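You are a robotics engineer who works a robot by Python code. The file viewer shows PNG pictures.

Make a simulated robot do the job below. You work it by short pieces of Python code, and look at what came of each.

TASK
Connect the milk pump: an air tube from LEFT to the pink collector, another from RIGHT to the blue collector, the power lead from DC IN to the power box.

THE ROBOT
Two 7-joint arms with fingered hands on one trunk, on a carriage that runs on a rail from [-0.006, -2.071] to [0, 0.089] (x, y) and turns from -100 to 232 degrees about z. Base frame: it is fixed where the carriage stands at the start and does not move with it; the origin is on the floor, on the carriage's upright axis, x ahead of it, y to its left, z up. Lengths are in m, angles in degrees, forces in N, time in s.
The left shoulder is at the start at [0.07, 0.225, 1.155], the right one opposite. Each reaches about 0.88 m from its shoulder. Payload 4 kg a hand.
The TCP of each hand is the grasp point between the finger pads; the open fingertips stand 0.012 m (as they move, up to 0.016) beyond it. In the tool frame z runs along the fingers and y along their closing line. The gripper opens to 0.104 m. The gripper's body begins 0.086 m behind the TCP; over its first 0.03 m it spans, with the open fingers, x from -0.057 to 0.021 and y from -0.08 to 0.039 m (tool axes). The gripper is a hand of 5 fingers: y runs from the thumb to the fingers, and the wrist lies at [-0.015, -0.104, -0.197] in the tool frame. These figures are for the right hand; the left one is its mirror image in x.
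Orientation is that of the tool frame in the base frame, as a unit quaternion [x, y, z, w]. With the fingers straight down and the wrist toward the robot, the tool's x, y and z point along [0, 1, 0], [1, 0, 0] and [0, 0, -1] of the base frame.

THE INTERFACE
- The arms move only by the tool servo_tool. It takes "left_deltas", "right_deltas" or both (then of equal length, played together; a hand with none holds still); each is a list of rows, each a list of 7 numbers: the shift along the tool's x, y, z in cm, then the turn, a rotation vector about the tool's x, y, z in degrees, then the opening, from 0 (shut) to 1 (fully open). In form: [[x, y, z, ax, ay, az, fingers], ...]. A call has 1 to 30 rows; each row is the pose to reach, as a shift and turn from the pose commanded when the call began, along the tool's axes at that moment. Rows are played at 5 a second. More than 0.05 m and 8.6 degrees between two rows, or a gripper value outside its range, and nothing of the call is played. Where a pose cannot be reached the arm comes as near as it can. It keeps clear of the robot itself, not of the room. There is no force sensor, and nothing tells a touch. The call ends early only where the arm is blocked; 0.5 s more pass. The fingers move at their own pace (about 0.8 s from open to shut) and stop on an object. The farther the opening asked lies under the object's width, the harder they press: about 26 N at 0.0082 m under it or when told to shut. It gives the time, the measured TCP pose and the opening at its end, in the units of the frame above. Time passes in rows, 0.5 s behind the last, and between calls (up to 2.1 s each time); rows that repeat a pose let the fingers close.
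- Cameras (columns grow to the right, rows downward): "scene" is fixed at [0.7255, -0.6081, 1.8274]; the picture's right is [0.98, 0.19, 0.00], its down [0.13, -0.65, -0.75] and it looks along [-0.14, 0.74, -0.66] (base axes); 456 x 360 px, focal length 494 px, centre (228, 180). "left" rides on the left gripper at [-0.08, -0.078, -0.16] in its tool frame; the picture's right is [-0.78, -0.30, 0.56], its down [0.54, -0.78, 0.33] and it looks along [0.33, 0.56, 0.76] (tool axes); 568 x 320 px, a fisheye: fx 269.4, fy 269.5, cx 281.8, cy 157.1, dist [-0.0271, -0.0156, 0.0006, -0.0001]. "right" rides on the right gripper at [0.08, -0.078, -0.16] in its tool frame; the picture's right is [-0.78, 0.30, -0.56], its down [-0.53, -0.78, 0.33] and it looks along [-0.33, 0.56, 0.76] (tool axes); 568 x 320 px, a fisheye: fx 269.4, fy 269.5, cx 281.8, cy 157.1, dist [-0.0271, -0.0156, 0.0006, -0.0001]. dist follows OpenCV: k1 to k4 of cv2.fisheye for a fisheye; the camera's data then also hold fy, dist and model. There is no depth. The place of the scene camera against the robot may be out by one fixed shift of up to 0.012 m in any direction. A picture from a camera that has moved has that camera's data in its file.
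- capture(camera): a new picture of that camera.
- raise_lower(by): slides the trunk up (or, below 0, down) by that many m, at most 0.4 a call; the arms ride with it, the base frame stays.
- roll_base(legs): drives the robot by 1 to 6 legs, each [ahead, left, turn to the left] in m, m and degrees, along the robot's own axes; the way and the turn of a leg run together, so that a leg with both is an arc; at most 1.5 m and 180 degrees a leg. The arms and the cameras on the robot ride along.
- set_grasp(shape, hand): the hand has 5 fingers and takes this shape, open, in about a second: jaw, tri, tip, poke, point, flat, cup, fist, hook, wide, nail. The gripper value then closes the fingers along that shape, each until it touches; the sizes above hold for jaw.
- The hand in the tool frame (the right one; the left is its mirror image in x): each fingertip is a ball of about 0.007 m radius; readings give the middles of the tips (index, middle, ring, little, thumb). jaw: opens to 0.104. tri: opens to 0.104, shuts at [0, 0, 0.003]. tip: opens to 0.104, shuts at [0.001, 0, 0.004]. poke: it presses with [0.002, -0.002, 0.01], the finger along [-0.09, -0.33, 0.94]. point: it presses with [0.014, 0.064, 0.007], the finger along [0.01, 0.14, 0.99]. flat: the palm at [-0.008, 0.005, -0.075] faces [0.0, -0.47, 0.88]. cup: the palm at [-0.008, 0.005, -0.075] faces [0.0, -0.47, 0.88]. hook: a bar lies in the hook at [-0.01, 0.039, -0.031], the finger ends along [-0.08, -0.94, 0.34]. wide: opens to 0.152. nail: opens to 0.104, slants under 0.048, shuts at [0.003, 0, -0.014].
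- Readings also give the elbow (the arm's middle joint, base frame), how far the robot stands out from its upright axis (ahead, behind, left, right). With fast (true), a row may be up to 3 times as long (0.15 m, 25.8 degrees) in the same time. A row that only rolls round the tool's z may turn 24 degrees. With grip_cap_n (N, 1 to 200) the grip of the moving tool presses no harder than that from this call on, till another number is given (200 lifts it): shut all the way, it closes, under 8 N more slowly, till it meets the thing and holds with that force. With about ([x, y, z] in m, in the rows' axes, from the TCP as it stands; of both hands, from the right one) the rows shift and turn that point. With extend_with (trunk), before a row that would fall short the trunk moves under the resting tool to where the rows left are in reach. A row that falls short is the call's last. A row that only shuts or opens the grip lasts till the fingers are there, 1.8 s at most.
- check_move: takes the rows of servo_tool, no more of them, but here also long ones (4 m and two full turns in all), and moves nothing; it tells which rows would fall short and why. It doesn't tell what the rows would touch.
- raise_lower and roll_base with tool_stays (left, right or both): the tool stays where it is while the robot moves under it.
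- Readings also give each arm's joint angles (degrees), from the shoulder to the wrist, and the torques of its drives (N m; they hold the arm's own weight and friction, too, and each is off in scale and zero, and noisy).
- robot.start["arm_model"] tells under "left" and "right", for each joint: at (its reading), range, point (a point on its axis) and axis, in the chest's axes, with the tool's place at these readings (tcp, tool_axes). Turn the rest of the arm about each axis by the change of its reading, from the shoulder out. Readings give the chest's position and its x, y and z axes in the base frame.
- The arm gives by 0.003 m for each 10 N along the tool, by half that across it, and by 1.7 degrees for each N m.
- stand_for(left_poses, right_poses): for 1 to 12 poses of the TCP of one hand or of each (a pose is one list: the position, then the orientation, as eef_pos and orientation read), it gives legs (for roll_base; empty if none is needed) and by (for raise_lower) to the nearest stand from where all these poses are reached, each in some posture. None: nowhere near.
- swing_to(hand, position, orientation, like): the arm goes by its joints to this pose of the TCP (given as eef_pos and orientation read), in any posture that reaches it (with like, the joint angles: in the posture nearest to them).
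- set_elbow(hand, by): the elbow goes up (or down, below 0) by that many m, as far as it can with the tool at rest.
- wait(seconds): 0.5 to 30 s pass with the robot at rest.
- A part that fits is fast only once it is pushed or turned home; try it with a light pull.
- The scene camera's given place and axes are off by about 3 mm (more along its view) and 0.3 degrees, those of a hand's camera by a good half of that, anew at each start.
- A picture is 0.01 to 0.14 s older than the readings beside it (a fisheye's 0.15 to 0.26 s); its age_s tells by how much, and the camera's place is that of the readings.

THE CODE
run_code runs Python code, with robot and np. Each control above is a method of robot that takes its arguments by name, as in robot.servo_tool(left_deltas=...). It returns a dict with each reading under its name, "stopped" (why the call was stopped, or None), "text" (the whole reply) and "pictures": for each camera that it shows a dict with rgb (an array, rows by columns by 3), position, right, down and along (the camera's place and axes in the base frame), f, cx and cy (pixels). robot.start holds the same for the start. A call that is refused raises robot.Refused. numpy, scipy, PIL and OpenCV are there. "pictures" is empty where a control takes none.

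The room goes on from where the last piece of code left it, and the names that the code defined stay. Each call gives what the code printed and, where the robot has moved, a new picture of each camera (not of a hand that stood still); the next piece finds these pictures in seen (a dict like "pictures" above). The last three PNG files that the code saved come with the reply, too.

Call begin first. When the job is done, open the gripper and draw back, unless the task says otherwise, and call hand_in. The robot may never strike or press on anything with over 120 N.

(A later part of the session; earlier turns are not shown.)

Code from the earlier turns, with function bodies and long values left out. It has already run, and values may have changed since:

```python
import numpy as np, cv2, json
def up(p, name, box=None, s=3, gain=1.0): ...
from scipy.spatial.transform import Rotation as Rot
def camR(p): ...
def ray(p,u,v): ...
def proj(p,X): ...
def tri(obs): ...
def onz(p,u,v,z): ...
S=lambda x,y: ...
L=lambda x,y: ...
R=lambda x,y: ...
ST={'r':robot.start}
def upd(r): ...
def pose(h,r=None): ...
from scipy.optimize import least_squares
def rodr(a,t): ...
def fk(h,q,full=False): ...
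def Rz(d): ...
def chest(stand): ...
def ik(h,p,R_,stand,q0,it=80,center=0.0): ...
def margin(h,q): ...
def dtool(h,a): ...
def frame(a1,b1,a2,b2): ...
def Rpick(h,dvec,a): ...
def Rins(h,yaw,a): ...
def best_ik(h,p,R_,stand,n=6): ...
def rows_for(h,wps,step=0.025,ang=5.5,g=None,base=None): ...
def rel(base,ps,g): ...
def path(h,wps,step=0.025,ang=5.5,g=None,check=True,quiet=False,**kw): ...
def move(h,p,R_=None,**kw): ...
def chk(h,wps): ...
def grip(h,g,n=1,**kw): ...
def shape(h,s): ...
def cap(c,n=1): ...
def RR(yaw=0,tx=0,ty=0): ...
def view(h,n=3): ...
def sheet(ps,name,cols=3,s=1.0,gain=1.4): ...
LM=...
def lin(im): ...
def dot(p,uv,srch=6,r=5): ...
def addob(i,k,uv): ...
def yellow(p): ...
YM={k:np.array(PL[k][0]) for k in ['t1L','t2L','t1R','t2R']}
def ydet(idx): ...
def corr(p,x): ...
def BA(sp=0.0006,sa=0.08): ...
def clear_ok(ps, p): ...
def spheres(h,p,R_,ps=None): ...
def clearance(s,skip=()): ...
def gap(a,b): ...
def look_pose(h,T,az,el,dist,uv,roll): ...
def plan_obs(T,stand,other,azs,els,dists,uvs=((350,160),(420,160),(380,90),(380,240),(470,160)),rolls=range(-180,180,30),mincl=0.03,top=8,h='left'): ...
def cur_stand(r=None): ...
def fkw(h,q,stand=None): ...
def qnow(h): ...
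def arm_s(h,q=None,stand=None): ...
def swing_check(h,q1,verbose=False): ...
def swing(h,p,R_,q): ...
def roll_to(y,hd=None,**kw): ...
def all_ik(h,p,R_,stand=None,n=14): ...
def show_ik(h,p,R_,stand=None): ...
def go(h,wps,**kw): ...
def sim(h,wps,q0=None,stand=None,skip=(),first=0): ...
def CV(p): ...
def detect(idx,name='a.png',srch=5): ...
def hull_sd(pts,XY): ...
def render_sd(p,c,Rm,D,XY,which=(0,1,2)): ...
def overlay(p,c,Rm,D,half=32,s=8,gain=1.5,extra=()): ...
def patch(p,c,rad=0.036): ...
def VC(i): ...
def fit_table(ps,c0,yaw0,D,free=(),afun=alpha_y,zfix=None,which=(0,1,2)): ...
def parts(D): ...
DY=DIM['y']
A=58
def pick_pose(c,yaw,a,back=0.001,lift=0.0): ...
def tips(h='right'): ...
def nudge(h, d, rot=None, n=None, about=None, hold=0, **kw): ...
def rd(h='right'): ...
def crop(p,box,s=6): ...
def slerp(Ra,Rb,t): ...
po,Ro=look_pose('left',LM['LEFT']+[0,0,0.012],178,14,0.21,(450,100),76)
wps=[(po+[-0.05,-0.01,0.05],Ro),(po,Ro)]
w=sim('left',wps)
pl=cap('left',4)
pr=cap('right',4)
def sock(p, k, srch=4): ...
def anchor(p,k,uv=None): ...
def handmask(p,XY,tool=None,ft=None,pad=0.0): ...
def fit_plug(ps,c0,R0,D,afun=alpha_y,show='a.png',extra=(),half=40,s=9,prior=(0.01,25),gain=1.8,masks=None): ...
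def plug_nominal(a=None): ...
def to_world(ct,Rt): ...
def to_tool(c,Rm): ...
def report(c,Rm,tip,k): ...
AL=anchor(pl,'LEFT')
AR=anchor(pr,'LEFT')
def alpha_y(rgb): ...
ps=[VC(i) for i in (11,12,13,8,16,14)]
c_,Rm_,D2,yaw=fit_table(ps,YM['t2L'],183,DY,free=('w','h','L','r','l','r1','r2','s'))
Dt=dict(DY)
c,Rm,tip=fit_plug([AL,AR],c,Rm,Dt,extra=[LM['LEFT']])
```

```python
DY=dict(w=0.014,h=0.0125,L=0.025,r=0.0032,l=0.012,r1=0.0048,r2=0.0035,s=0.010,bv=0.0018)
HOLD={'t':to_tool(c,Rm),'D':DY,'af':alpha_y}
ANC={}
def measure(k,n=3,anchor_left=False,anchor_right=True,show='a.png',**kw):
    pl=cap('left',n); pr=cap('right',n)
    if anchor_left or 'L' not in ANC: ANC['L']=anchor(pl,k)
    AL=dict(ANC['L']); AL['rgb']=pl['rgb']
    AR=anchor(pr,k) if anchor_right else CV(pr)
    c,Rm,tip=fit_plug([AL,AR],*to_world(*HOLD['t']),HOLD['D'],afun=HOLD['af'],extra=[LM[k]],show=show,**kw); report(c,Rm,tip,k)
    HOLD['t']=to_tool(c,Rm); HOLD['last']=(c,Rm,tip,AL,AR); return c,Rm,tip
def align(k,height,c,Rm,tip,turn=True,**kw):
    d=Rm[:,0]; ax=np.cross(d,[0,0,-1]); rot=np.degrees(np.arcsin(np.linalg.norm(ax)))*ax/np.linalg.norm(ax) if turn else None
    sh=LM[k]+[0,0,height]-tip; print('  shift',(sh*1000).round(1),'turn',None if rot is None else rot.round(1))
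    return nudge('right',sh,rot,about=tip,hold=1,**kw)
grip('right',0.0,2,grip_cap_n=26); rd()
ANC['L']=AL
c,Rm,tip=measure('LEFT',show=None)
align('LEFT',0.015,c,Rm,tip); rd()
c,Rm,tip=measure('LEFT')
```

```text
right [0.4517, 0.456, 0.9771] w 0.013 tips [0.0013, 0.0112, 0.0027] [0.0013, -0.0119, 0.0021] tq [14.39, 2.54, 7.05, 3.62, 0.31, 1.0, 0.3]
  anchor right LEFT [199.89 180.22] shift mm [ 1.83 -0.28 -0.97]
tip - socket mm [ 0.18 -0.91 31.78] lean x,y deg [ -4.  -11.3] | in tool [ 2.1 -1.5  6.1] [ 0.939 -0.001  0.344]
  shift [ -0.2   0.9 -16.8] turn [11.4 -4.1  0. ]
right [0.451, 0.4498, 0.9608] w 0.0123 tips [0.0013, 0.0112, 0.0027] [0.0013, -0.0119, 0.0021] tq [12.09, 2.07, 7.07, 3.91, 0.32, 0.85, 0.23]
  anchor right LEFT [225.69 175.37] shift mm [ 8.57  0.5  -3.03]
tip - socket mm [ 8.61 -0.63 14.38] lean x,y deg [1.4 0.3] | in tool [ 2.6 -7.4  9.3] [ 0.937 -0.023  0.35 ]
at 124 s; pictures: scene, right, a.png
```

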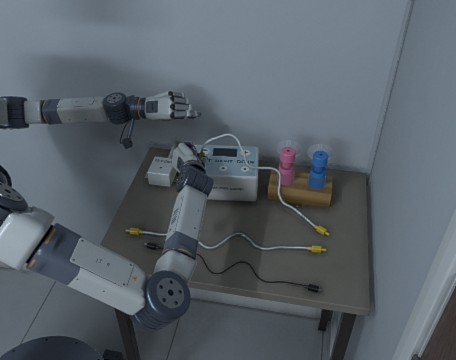

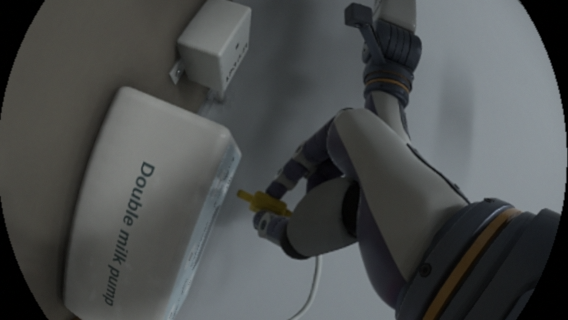

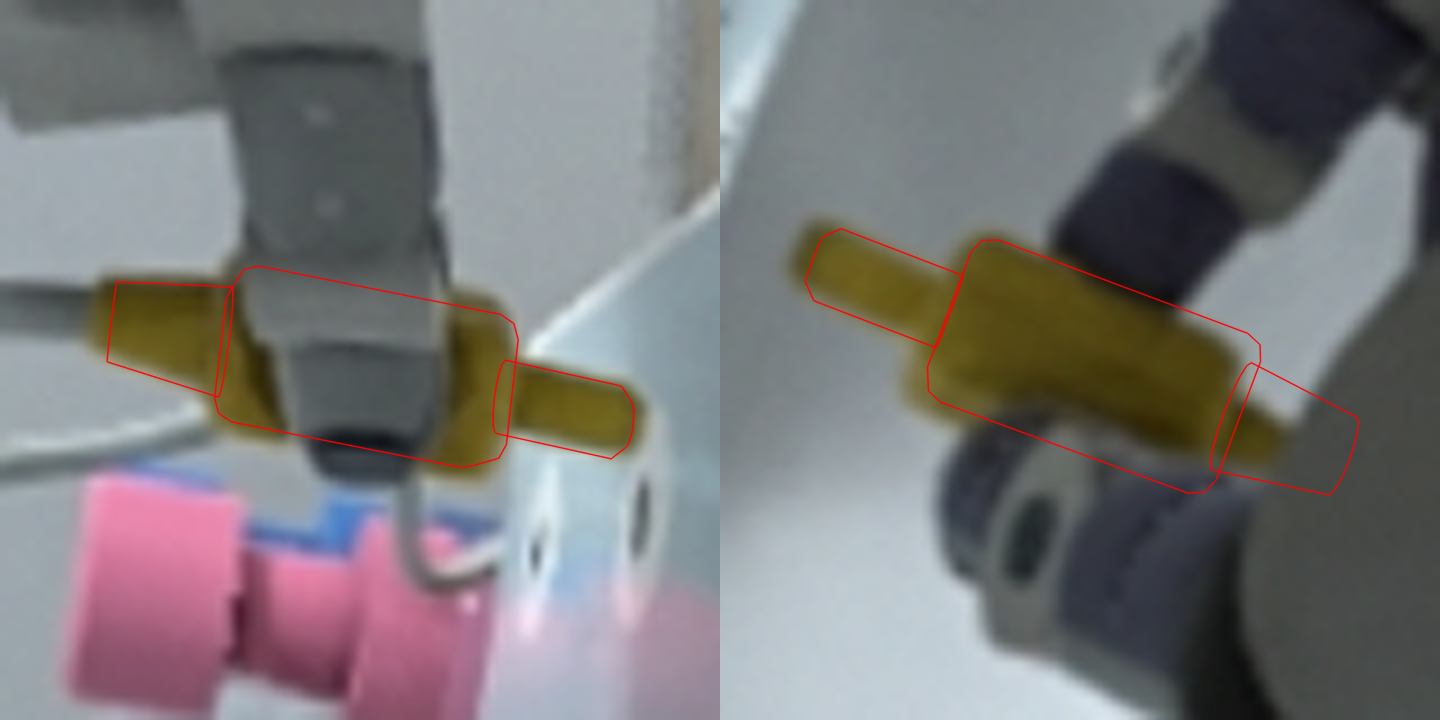

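```python
pr=cap('right',6); q=CV(pr)
def ringpts(X,r,n=48): a=np.linspace(0,2*np.pi,n,endpoint=False); return X+r*np.stack([np.cos(a),np.sin(a),0*a],1)
def draw(p,box,s=10,curves=(),pts=(),gain=1.6):
    im=np.clip(crop(p,box,s)*gain,0,255).astype(np.uint8); T=lambda x:((np.atleast_2d(x)-box[:2]+0.5)*s-0.5)
    for cu in curves: cv2.polylines(im,[(T(proj(p,cu))*16).astype(np.int32)],True,(255,0,0),1,cv2.LINE_AA,4)
    for X in pts: u=T(proj(p,X))[0]; cv2.drawMarker(im,(int(round(u[0])),int(round(u[1]))),(0,255,0),cv2.MARKER_CROSS,10,1)
    return im
sheet([draw(q,(180,140,280,260),8),draw(q,(180,140,280,260),8,[ringpts(LM[k],0.0125) for k in('LEFT','RIGHT')],[LM['LEFT'],LM['RIGHT']])],'a.png',2,gain=1)
print(q['position'],proj(q,LM['box']),sock(q,'box'))
```

```text
[0.4631 0.2537 0.9399] [235.531   45.7929] [236.8011  45.7399]
at 124 s; pictures: a.png
```

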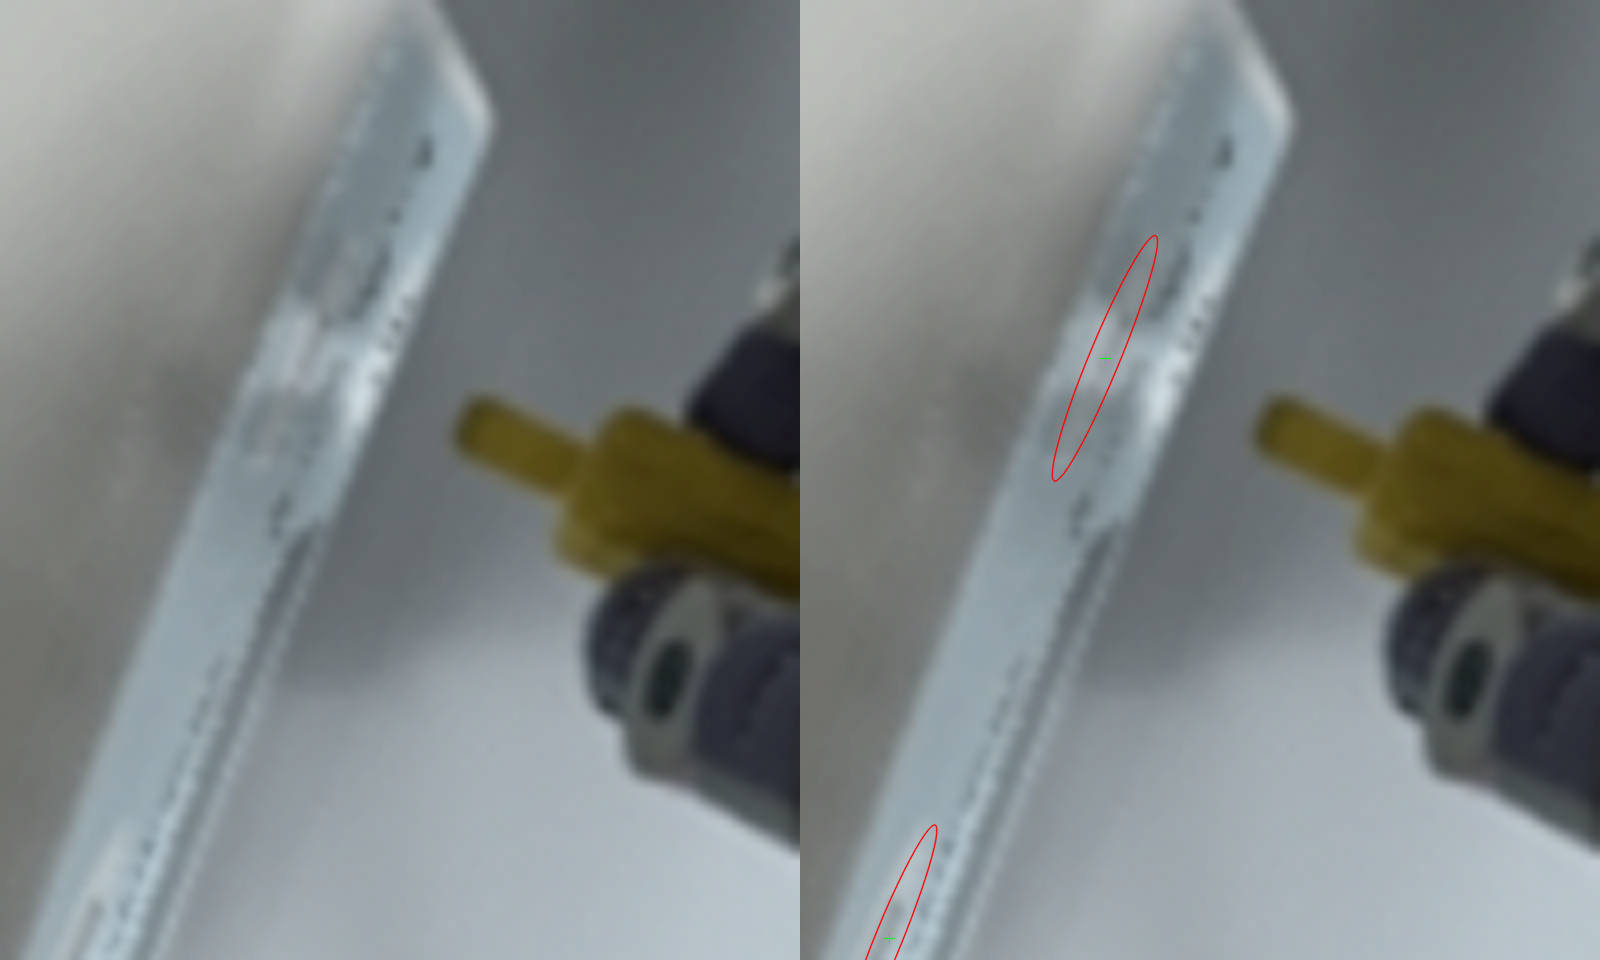

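```python
UX=LM['DC']-LM['LEFT']; UX[2]=0; UX/=np.linalg.norm(UX); UY=np.array([-UX[1],UX[0],0]); UZ=np.array([0,0,1.])
def rect(p,O,U,W,ur,wr,res=0.0004):
    us=np.arange(ur[0],ur[1],res); ws=np.arange(wr[1],wr[0],-res); uu,ww=np.meshgrid(us,ws)
    X=O+uu.reshape(-1,1)*U+ww.reshape(-1,1)*W; uv=proj(p,X).reshape(*uu.shape,2).astype(np.float32)
    return cv2.remap(p['rgb'],uv[...,0],uv[...,1],cv2.INTER_CUBIC)
def hp(im):
    g=np.log(im.astype(np.float32).mean(2)+5); g=cv2.GaussianBlur(g,(0,0),1.5)-cv2.GaussianBlur(g,(0,0),8); return g
def match(tpl,im,m):
    r=cv2.matchTemplate(im,tpl[m:-m,m:-m],cv2.TM_CCOEFF_NORMED); j,i=np.unravel_index(r.argmax(),r.shape)
    if not(0<i<r.shape[1]-1 and 0<j<r.shape[0]-1): return np.array([i-m,j-m]),0
    sub=lambda a,b,c:(a-c)/(2*(a-2*b+c))
    return np.array([i-m+sub(*r[j,i-1:i+2]),j-m+sub(*r[j-1:j+2,i])]),r.max()
refs=[AR,VC(20),VC(19),VC(15)]
for off in [0.030,0.033,0.036]:
    ims=[rect(p,LM['RIGHT']-UY*off,UX,UZ,(-0.065,0.065),(-0.07,-0.03)) for p in refs]
    print(off,[(lambda s:((s[0]*0.4).round(2),round(s[1],2)))(match(hp(ims[0]),hp(i),18)) for i in ims[1:]])
sheet(ims,'a.png',1,3,1.5)
```

```text
0.03 [(array([3.71, 0.19]), np.float32(0.9)), (array([-0.4,  7.2]), 0), (array([4.78, 0.76]), np.float32(0.04))]
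0.033 [(array([ 2.24, -0.02]), np.float32(0.91)), (array([0.  , 5.58]), np.float32(0.82)), (array([ 2.4, -7.2]), 0)]
0.036 [(array([ 0.73, -0.3 ]), np.float32(0.91)), (array([0.43, 1.07]), np.float32(0.83)), (array([2.8, 7.2]), 0)]
at 124 s; pictures: a.png
```

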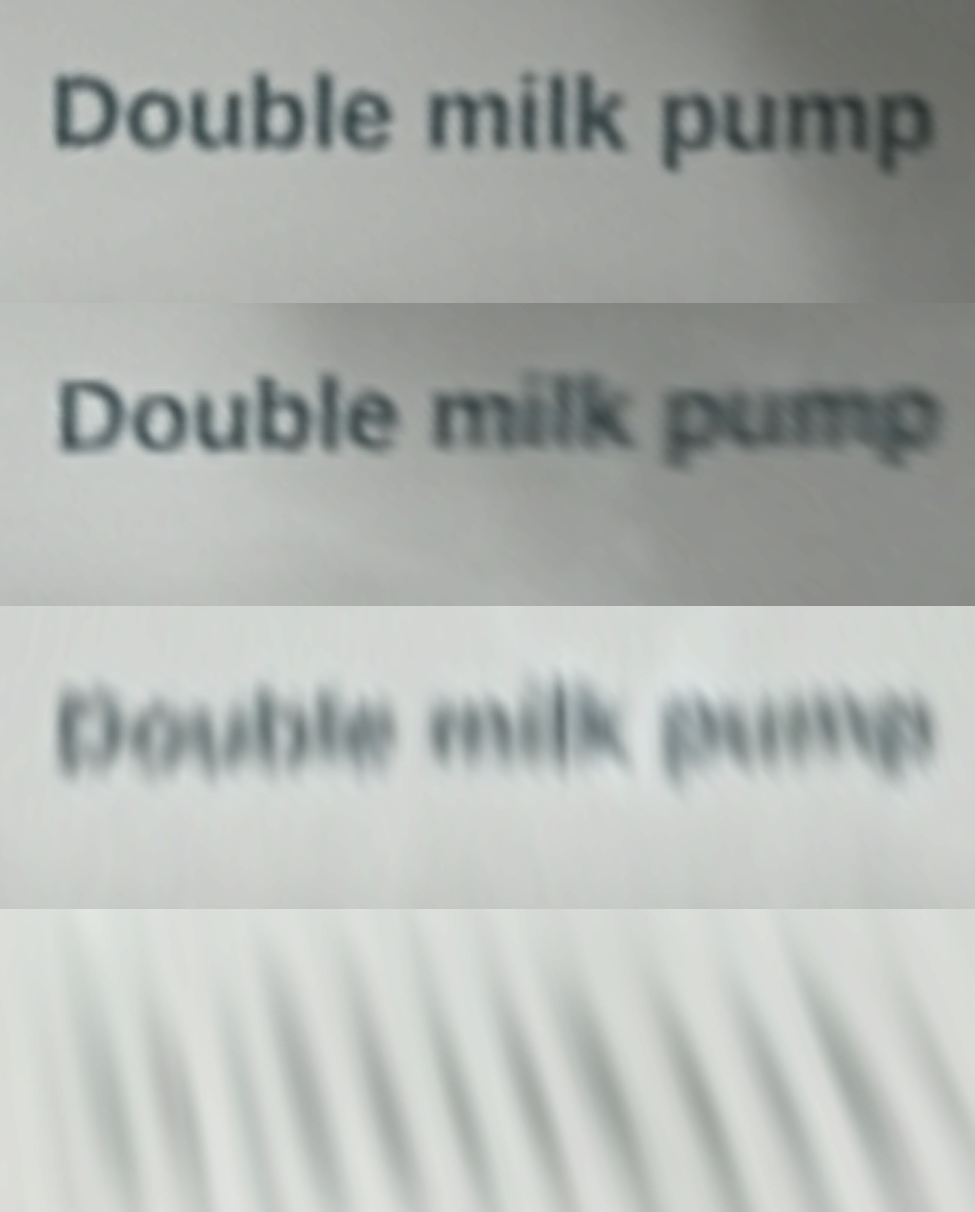

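```python
OF=LM['RIGHT']-UY*0.037; TREF=AR
def anchor_text(p,k):
    q=CV(p); u0=float(np.clip((LM[k]-LM['RIGHT'])@UX,-0.035,0.035)); ur=(u0-0.032,u0+0.032); wr=(-0.062,-0.030)
    s,sc=match(hp(rect(TREF,OF,UX,UZ,ur,wr)),hp(rect(q,OF,UX,UZ,ur,wr)),14)
    e=-(s[0]*UX-s[1]*UZ)*0.0004; q['position']=q['position']+e; print('  text anchor shift mm',(e*1000).round(2),'score',round(float(sc),2)); return q
def measure(k,n=3,anchor_left=False,ar='text',show='a.png',**kw):
    pl=cap('left',n); pr=cap('right',n)
    if anchor_left or 'L' not in ANC: ANC['L']=anchor(pl,k)
    AL=dict(ANC['L']); AL['rgb']=pl['rgb']
    AR=anchor(pr,k) if ar=='dot' else anchor_text(pr,k) if ar=='text' else CV(pr) if ar is None else ar(pr,k)
    c,Rm,tip=fit_plug([AL,AR],*to_world(*HOLD['t']),HOLD['D'],afun=HOLD['af'],extra=[LM[k]],show=show,**kw); report(c,Rm,tip,k)
    HOLD['t']=to_tool(c,Rm); HOLD['last']=(c,Rm,tip,AL,AR); return c,Rm,tip
HOLD['t']=(np.array([0.002,-0.0015,0.006]),HOLD['t'][1])
c,Rm,tip=measure('LEFT')
```

```text
text anchor shift mm [ 0.55  0.07 -0.37] score 0.98
tip - socket mm [ 0.19 -0.4  15.94] lean x,y deg [-1.2  0.6] | in tool [ 1.9 -0.5  6.5] [0.941 0.021 0.338]
at 124 s; pictures: a.png
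```

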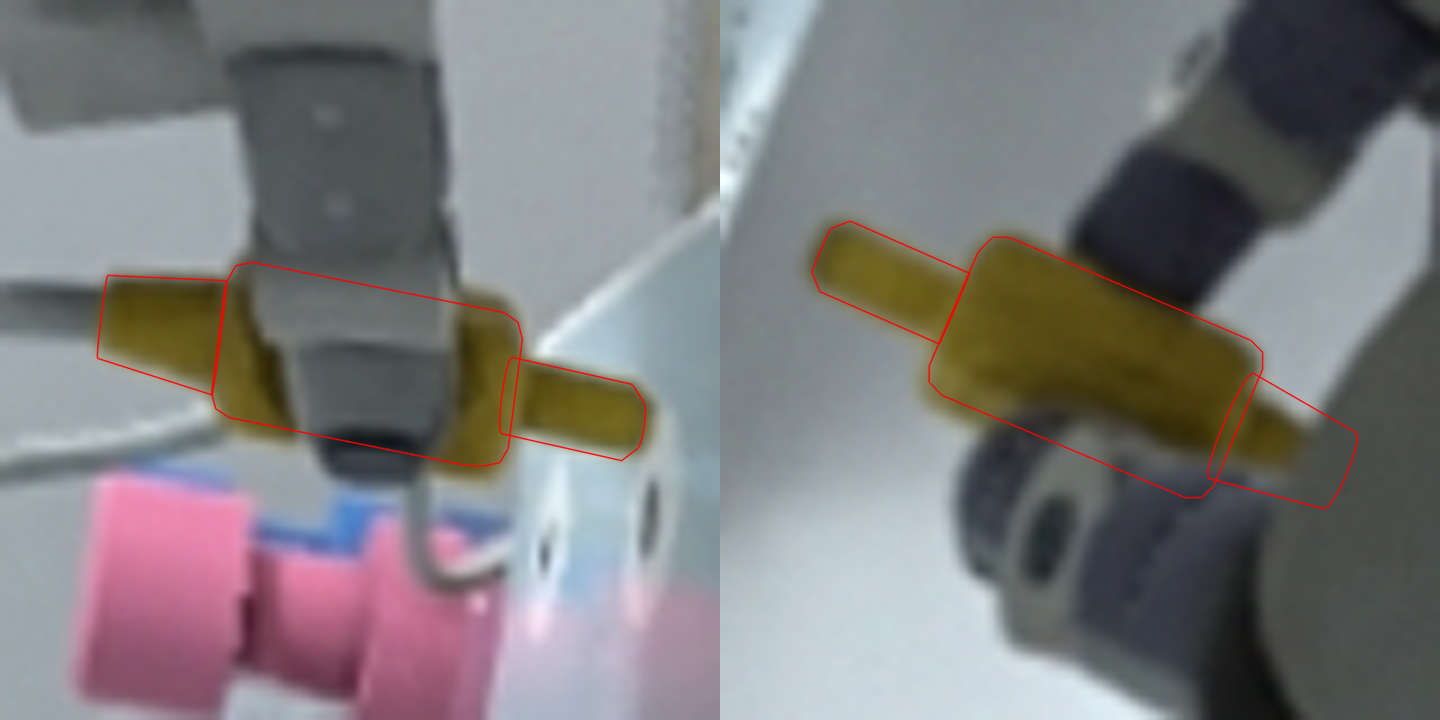

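```python
def reset_roll():
    ct,Rt=HOLD['t']; HOLD['t']=(ct,frame([1,0,0],[0,1,0],Rt[:,0],[0,1,0]))
reset_roll(); DY['h']=0.0135
align('LEFT',0.0025,c,Rm,tip,turn=False); rd()
c,Rm,tip=measure('LEFT'); print(HOLD['t'][1])
```

```text
shift [ -0.2   0.4 -13.4] turn None
right [0.4499, 0.4506, 0.9455] w 0.0123 tips [0.0013, 0.0112, 0.0027] [0.0013, -0.0119, 0.0021] tq [12.8, 2.93, 7.01, 4.54, 0.36, 1.05, 0.28]
  text anchor shift mm [-1.1  -0.14  2.37] score 0.98
tip - socket mm [-1.36  0.72  3.84] lean x,y deg [-1.8  0.6] | in tool [-1.1 -0.2  5.7] [0.942 0.031 0.335]
[[ 0.9418  0.0725 -0.3282]
 [ 0.0312  0.9533  0.3003]
 [ 0.3346 -0.293   0.8956]]
at 125 s; pictures: scene, right, a.png
```

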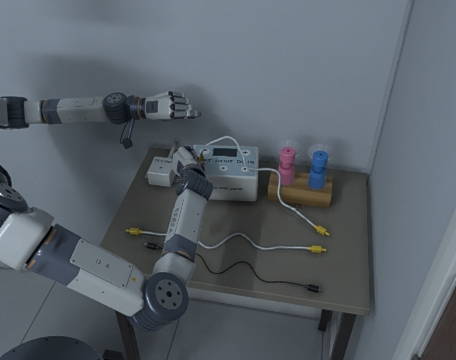

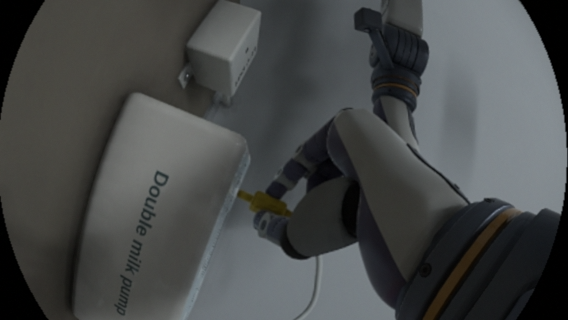

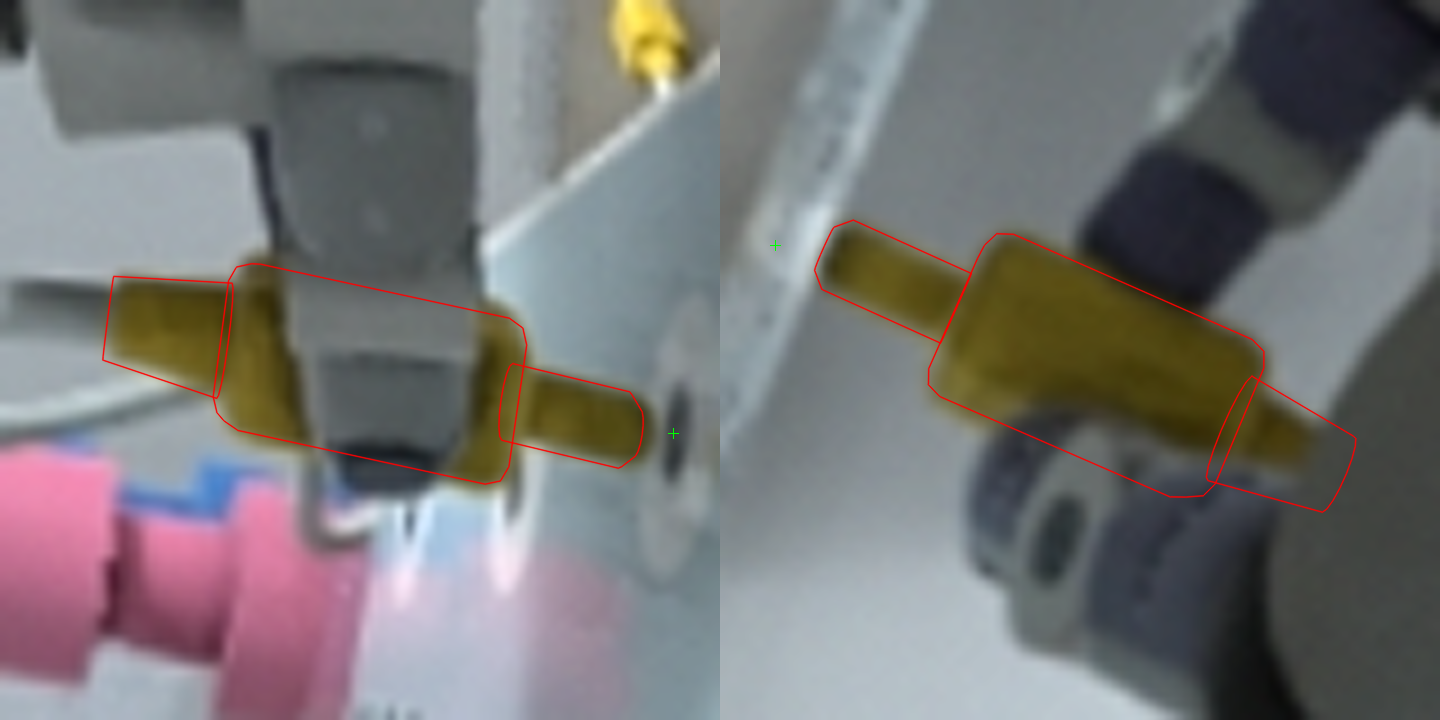

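```python
align('LEFT',0.002,c,Rm,tip,turn=False); rd()
upd(robot.wait(seconds=0.5))
c,Rm,tip=measure('LEFT')
```

```text
shift [ 1.4 -0.7 -1.8] turn None
right [0.451, 0.45, 0.9445] w 0.0123 tips [0.0013, 0.0112, 0.0027] [0.0013, -0.0119, 0.0021] tq [12.67, 3.45, 6.74, 4.09, 0.29, 0.83, 0.34]
  text anchor shift mm [-0.07 -0.01 -1.72] score 0.99
tip - socket mm [ 0.17 -0.48 -0.38] lean x,y deg [-2.2  0.4] | in tool [ 1.8 -1.   6.5] [0.943 0.038 0.331]
at 126 s; pictures: scene, a.png
```

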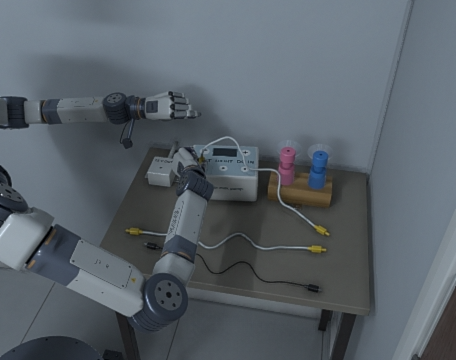

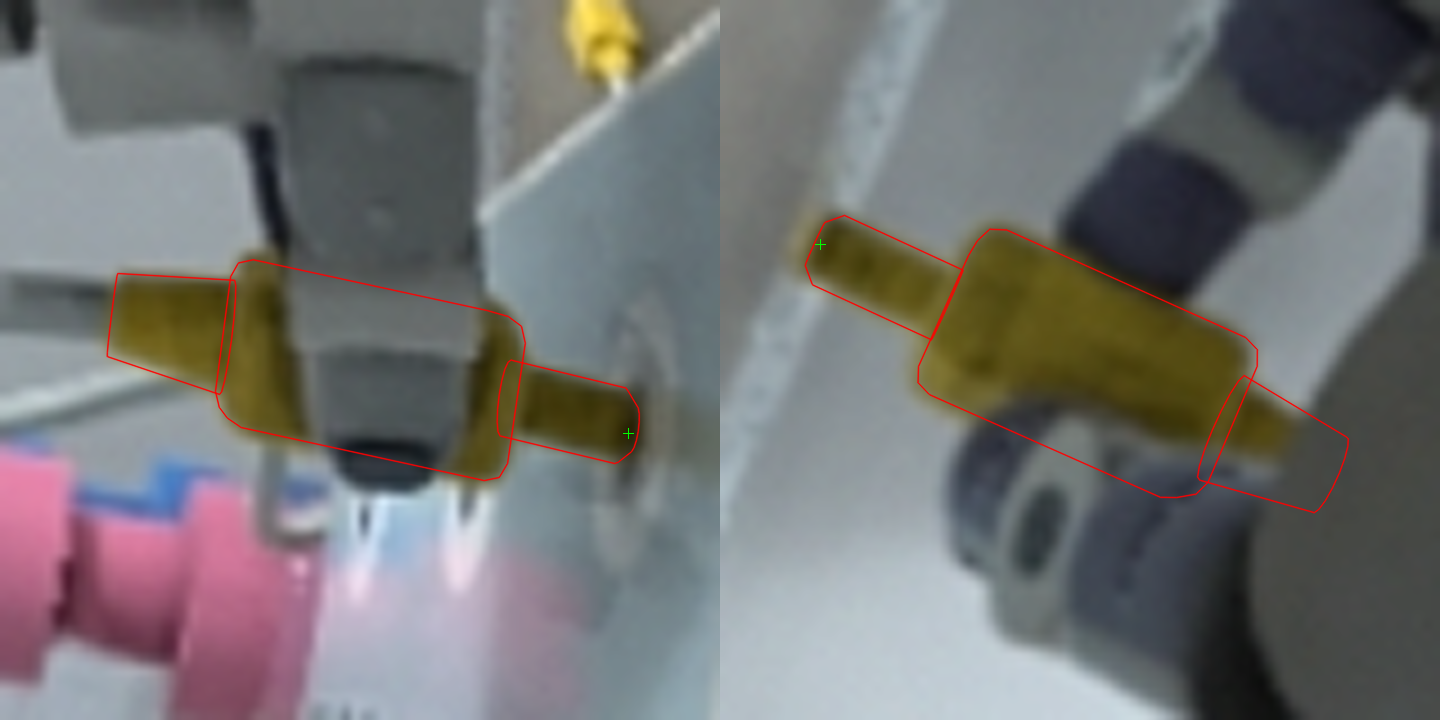

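```python
def below(p,XY,k,marg=0.0012):
    X=LM[k]+[0,0,marg]; w=X-p['position']; t=np.cross(w,[0,0,1]); t/=np.linalg.norm(t)
    a,b,u=proj(p,np.array([X-0.01*t,X+0.01*t,X+[0,0,0.01]])); n=np.array([-(b-a)[1],(b-a)[0]]); n*=np.sign(n@(u-a))
    return (XY-a)@n<0
def fit_plug(ps,c0,R0,D,afun=alpha_y,show='a.png',extra=(),half=40,s=9,prior=(0.01,25),gain=1.8,masks=None,k=None,hand=True):
    dat=[]
    for j,p in enumerate(ps):
        yy,xx=patch(p,c0,0.034); XY=np.stack([xx,yy],1).astype(float)
        if k: keep=~below(p,XY,k); yy,xx,XY=yy[keep],xx[keep],XY[keep]
        a=afun(p['rgb'])[yy,xx]
        m=handmask(p,XY,p.get('rtool'),p.get('rft')) if hand else np.zeros(len(a),bool)
        if masks and masks[j] is not None: m|=masks[j](XY)
        dat.append((p,XY,a,m))
    un=lambda x:(c0+x[:3]/1000,Rot.from_rotvec(np.radians(x[3:])).as_matrix()@R0)
    def f(x,sg):
        c,Rm=un(x); r=[]
        for p,XY,a,m in dat:
            e=1/(1+np.exp(np.clip(render_sd(p,c,Rm,D,XY)/sg,-30,30)))-a; r.append(np.where(m,np.minimum(e,0),e))
        return np.r_[np.concatenate(r),x[:3]/1000/prior[0],x[3:]/prior[1]]
    x=np.zeros(6)
    for sg in (2.0,0.9,0.45): x=least_squares(f,x+1e-3,args=(sg,),max_nfev=25).x
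    c,Rm=un(x); tip=c+Rm[:,0]*(D['L']/2+D['l'])
    if show: sheet([overlay(p,c,Rm,D,half=half,s=s,gain=gain,extra=extra) for p in ps],show,len(ps),gain=1)
    return c,Rm,tip
def measure(k,n=3,anchor_left=False,ar='text',show='a.png',wait=0.5,**kw):
    if wait: upd(robot.wait(seconds=wait))
    pl=cap('left',n); pr=cap('right',n)
    if anchor_left or 'L' not in ANC: ANC['L']=anchor(pl,k)
    AL=dict(ANC['L']); AL['rgb']=pl['rgb']
    AR=anchor(pr,k) if ar=='dot' else anchor_text(pr,k) if ar=='text' else CV(pr) if ar is None else ar(pr,k)
    c,Rm,tip=fit_plug([AL,AR],*to_world(*HOLD['t']),HOLD['D'],afun=HOLD['af'],extra=[LM[k]],show=show,k=k,**kw); report(c,Rm,tip,k)
    HOLD['t']=to_tool(c,Rm); HOLD['last']=(c,Rm,tip,AL,AR); return c,Rm,tip
nudge('right',[0,0.0004,-0.004],n=3); rd()
c,Rm,tip=measure('LEFT')
```

```text
right [0.4505, 0.4494, 0.9419] w 0.0123 tips [0.0013, 0.0112, 0.0027] [-0.0004, -0.0123, 0.0021] tq [11.14, 2.83, 5.68, 3.45, 0.27, 0.79, 0.42]
  text anchor shift mm [ 1.47  0.19 -1.43] score 0.98
tip - socket mm [-0.16  0.01 -2.41] lean x,y deg [-1.4  0.8] | in tool [ 0.8 -0.6  7. ] [0.941 0.023 0.338]
at 128 s; pictures: scene, a.png
```

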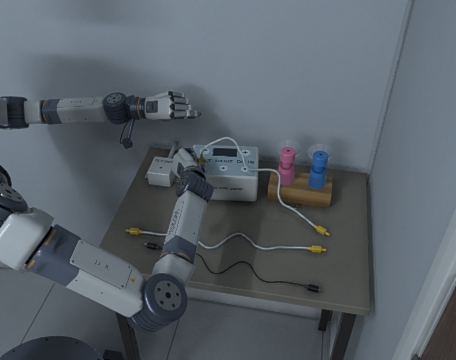

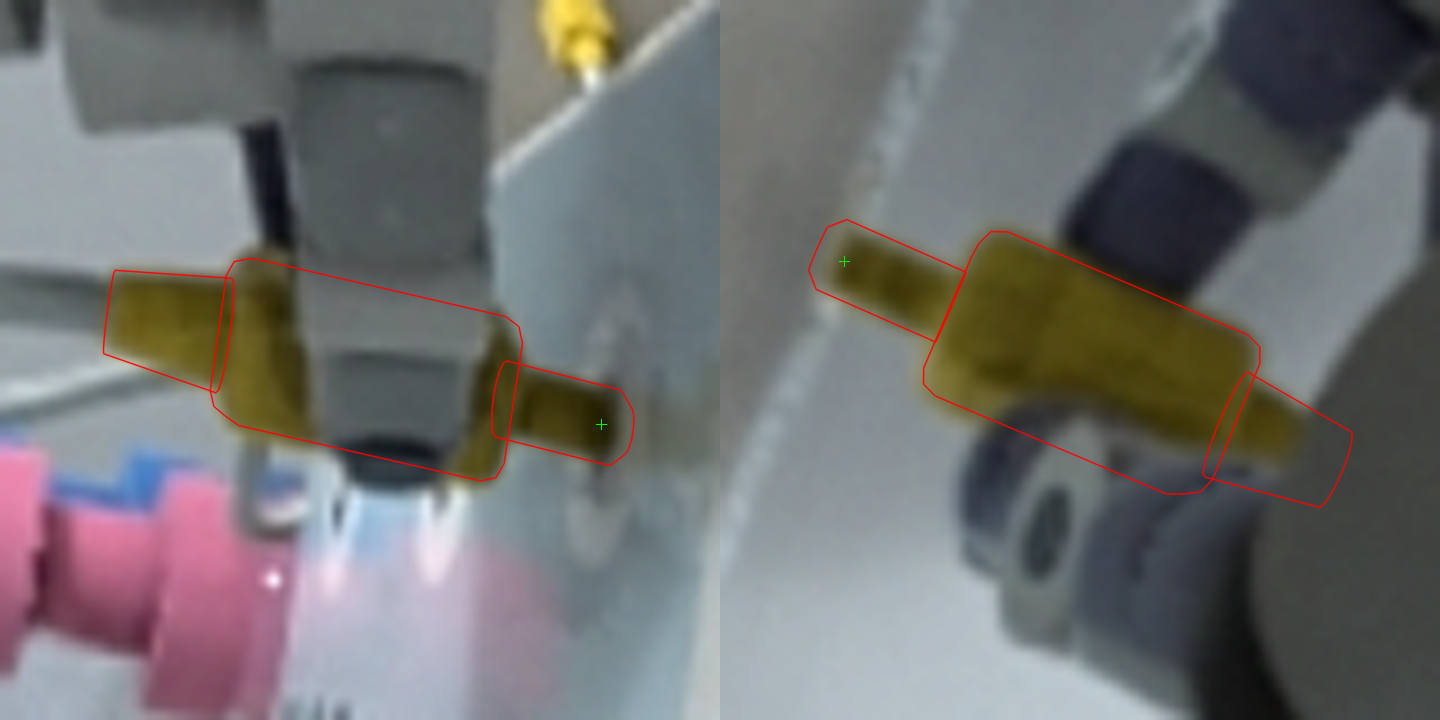

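```python
for i in range(2):
    nudge('right',[0,0,-0.004],n=3); rd()
    c,Rm,tip=measure('LEFT')
    if np.hypot(*Rm[:2,0])>0.12: break
```

```text
right [0.4504, 0.4497, 0.9379] w 0.0103 tips [0.0011, 0.0117, 0.0036] [0.0, -0.0106, 0.002] tq [10.67, 3.27, 4.86, 2.93, -0.04, 0.45, 0.35]
  text anchor shift mm [ 1.88  0.24 -1.29] score 0.98
tip - socket mm [-0.29  0.26 -5.73] lean x,y deg [ 0.8 -0. ] | in tool [0.6 0.5 6.6] [ 0.942 -0.018  0.336]
right [0.4513, 0.451, 0.9364] w 0.0098 tips [0.0011, 0.0117, 0.0036] [-0.0004, -0.0104, 0.0015] tq [8.46, 4.05, 4.6, 1.05, -0.06, 0.01, 0.44]
  text anchor shift mm [ 0.51  0.06 -0.83] score 0.99
tip - socket mm [-0.44 -0.1  -6.59] lean x,y deg [-0.  -0.5] | in tool [0.4 0.6 5. ] [ 0.946 -0.006  0.323]
at 131 s; pictures: scene, right, a.png
```

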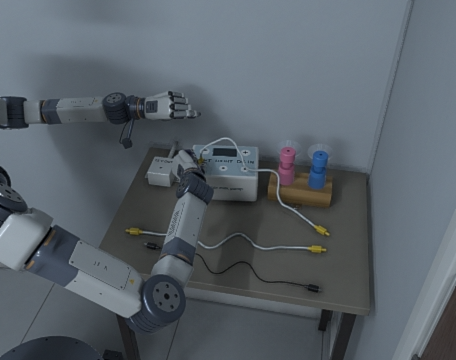

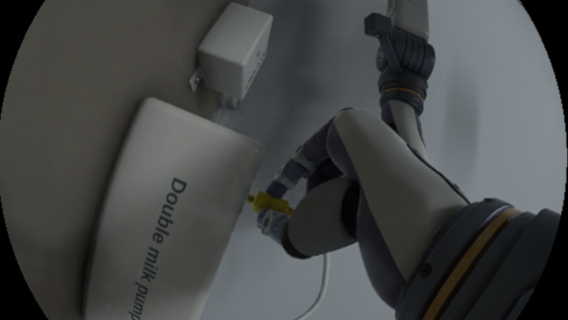

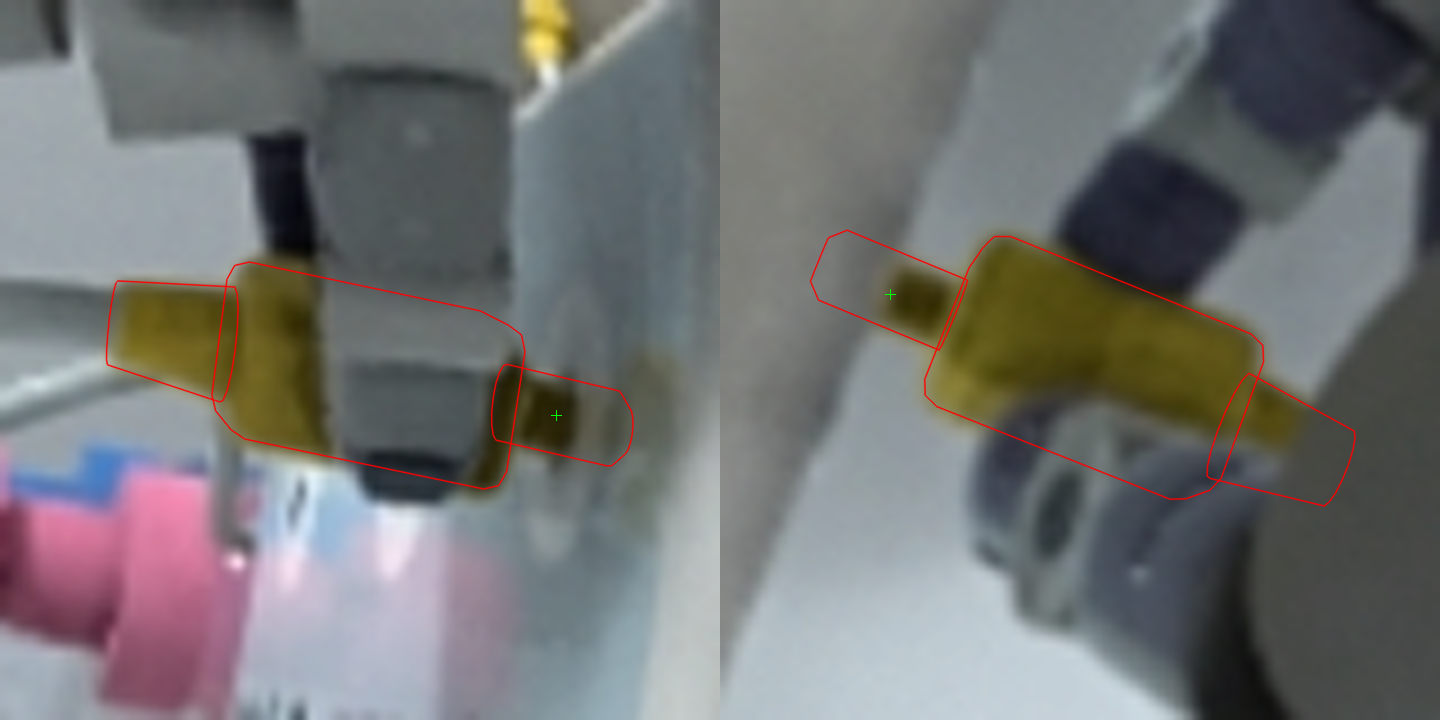

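```python
def jac_force(h='right',ref=None):
    q=qnow(h); c,Rc=chest(cur_stand()); p,Rt,ps,axs=fk(h,q,True); J=np.cross(axs,p-ps)@Rc.T
    t=np.array(ST['r'][h+'_joint torques'])-ref; w=np.array([1/0.5,1/0.5,1/0.4,1/0.35,1/0.12,1/0.12,1/0.08])
    F=-np.linalg.lstsq(J*w[:,None],t*w,rcond=None)[0]; return F.round(1)
TQ0=np.array([12.75,3.1,6.9,4.2,0.32,0.92,0.3]); print(jac_force(ref=TQ0))
nudge('right',[0,0,-0.004],n=3); rd(); print(jac_force(ref=TQ0))
c,Rm,tip=measure('LEFT')
```

```text
[-0.2 -0.3  6.6]
right [0.451, 0.451, 0.9343] w 0.0099 tips [0.0011, 0.0117, 0.0036] [-0.0011, -0.0098, 0.0015] tq [7.14, 3.83, 2.07, 0.51, -0.06, -0.51, 0.48]
[-0.2 -4.  11.5]
  text anchor shift mm [ 0.18  0.02 -0.57] score 0.97
tip - socket mm [-0.17  0.2  -8.15] lean x,y deg [ 2.1 -1.6] | in tool [-0.2  1.2  5.3] [ 0.948 -0.051  0.314]
at 132 s; pictures: scene, a.png
```

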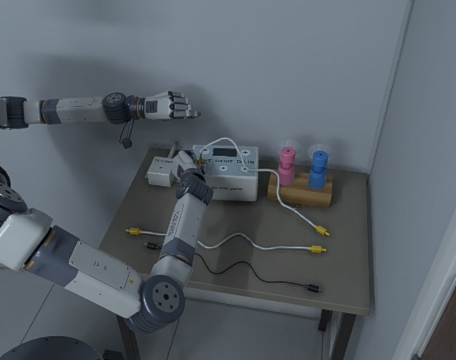

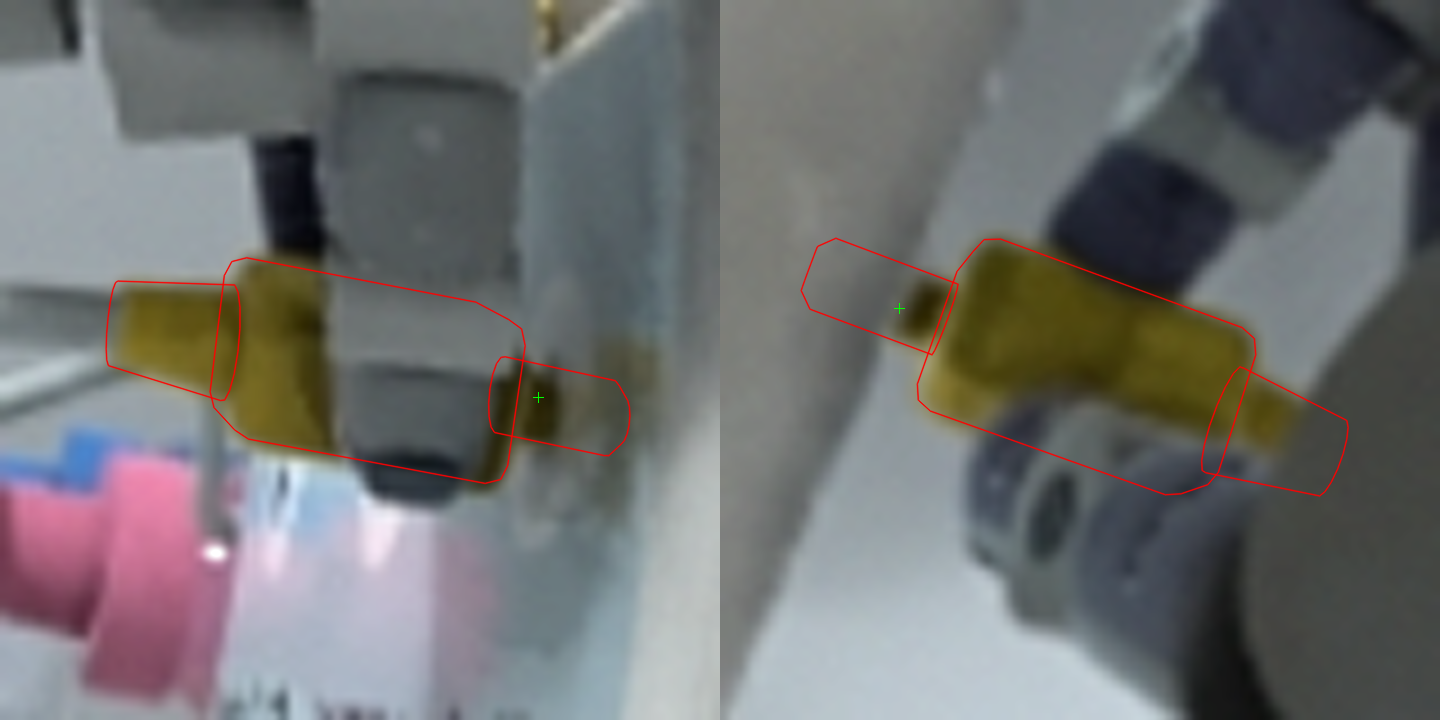

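```python
nudge('right',[0.0004,-0.0007,-0.004],n=3); rd(); print(jac_force(ref=TQ0))
c,Rm,tip=measure('LEFT')
```

```text
right [0.4514, 0.4495, 0.9316] w 0.0099 tips [0.0011, 0.0117, 0.0036] [0.0, -0.0099, 0.0028] tq [7.08, 4.36, 1.84, 1.15, -0.03, -0.67, 0.55]
[ 0.5 -0.8 10.5]
  text anchor shift mm [0.18 0.02 0.33] score 0.97
tip - socket mm [ -0.82  -0.36 -13.06] lean x,y deg [-0.2 -1.2] | in tool [1.8 1.7 6.7] [ 0.951 -0.009  0.308]
at 134 s; pictures: scene, right, a.png
```

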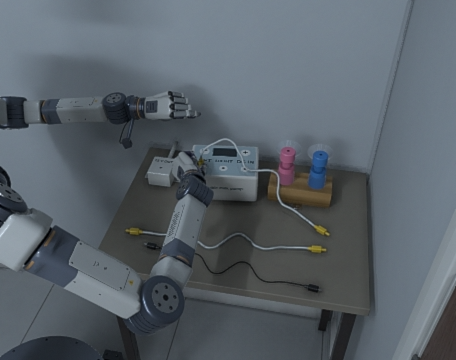

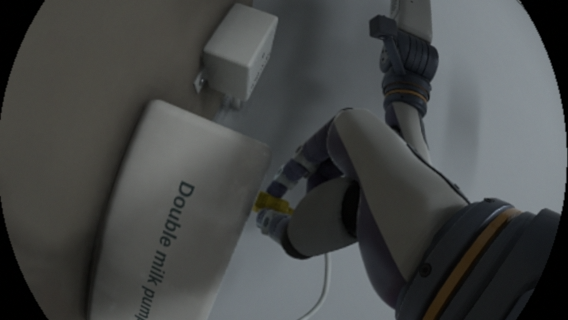

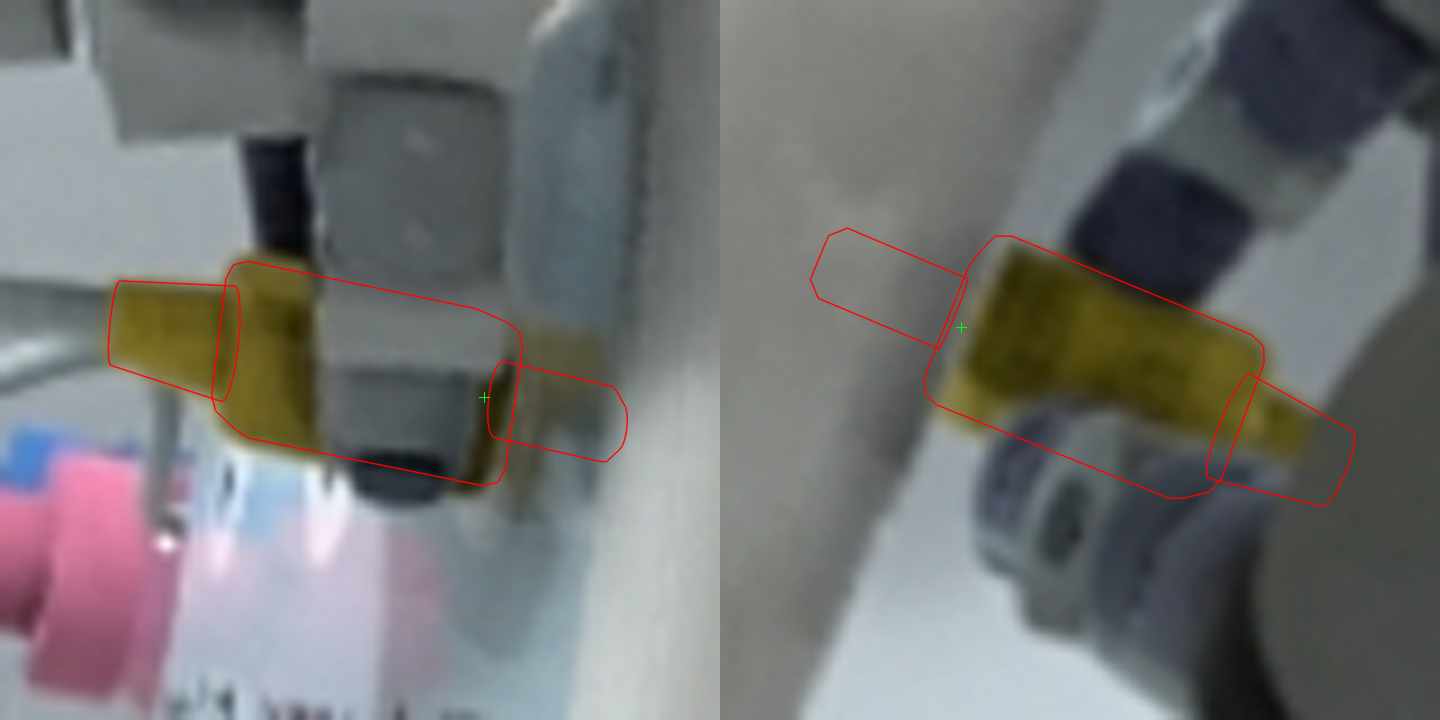

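```python
nudge('right',[0,0,-0.0025],n=2); rd(); print(jac_force(ref=TQ0))
c,Rm,tip=measure('LEFT',show=None); a1=HOLD['last'][3]
nudge('right',[0,0.0,0.007],n=4); rd(); print(jac_force(ref=TQ0))
c,Rm,tip=measure('LEFT',show=None); a2=HOLD['last'][3]
nudge('right',[0,0.0,0.002],n=2); rd(); print(jac_force(ref=TQ0))
c,Rm,tip=measure('LEFT',show=None); a3=HOLD['last'][3]
sheet([crop(a,(400,70,490,140),6) for a in (a1,a2,a3)],'a.png',3,gain=1.8)
```

```text
right [0.4516, 0.4494, 0.9314] w 0.0099 tips [0.0011, 0.0117, 0.0036] [0.0004, -0.0109, 0.0009] tq [5.4, 5.65, 0.79, 0.69, -0.1, -1.32, 0.67]
[ 0.8  3.4 12. ]
  text anchor shift mm [1.93 0.25 0.08] score 0.99
tip - socket mm [ -0.15  -0.91 -13.12] lean x,y deg [ 0.7 -1.7] | in tool [1.5 1.4 6.6] [ 0.953 -0.028  0.302]
right [0.4499, 0.4495, 0.9327] w 0.0093 tips [0.0009, 0.0102, 0.0043] [0.001, -0.0108, 0.0018] tq [10.02, 3.64, 3.74, 2.2, 0.35, -0.14, 0.55]
[ 0.7 -0.4  6.2]
  text anchor shift mm [-0.27 -0.03 -1.55] score 0.98
tip - socket mm [  0.76  -0.62 -12.96] lean x,y deg [ 3.9 -0.9] | in tool [2.8 0.2 7.1] [ 0.938 -0.073  0.338]
right [0.4501, 0.4495, 0.933] w 0.0093 tips [0.0009, 0.0102, 0.0043] [0.001, -0.0108, 0.0018] tq [10.48, 4.1, 4.84, 3.0, 0.21, 0.2, 0.38]
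[0.1 1.2 3.9]
  text anchor shift mm [ 0.95  0.12 -0.82] score 0.98
tip - socket mm [  0.59   0.02 -12.79] lean x,y deg [2.7 0.6] | in tool [2.7 0.2 7.4] [ 0.932 -0.041  0.359]
at 137 s; pictures: scene, a.png
```

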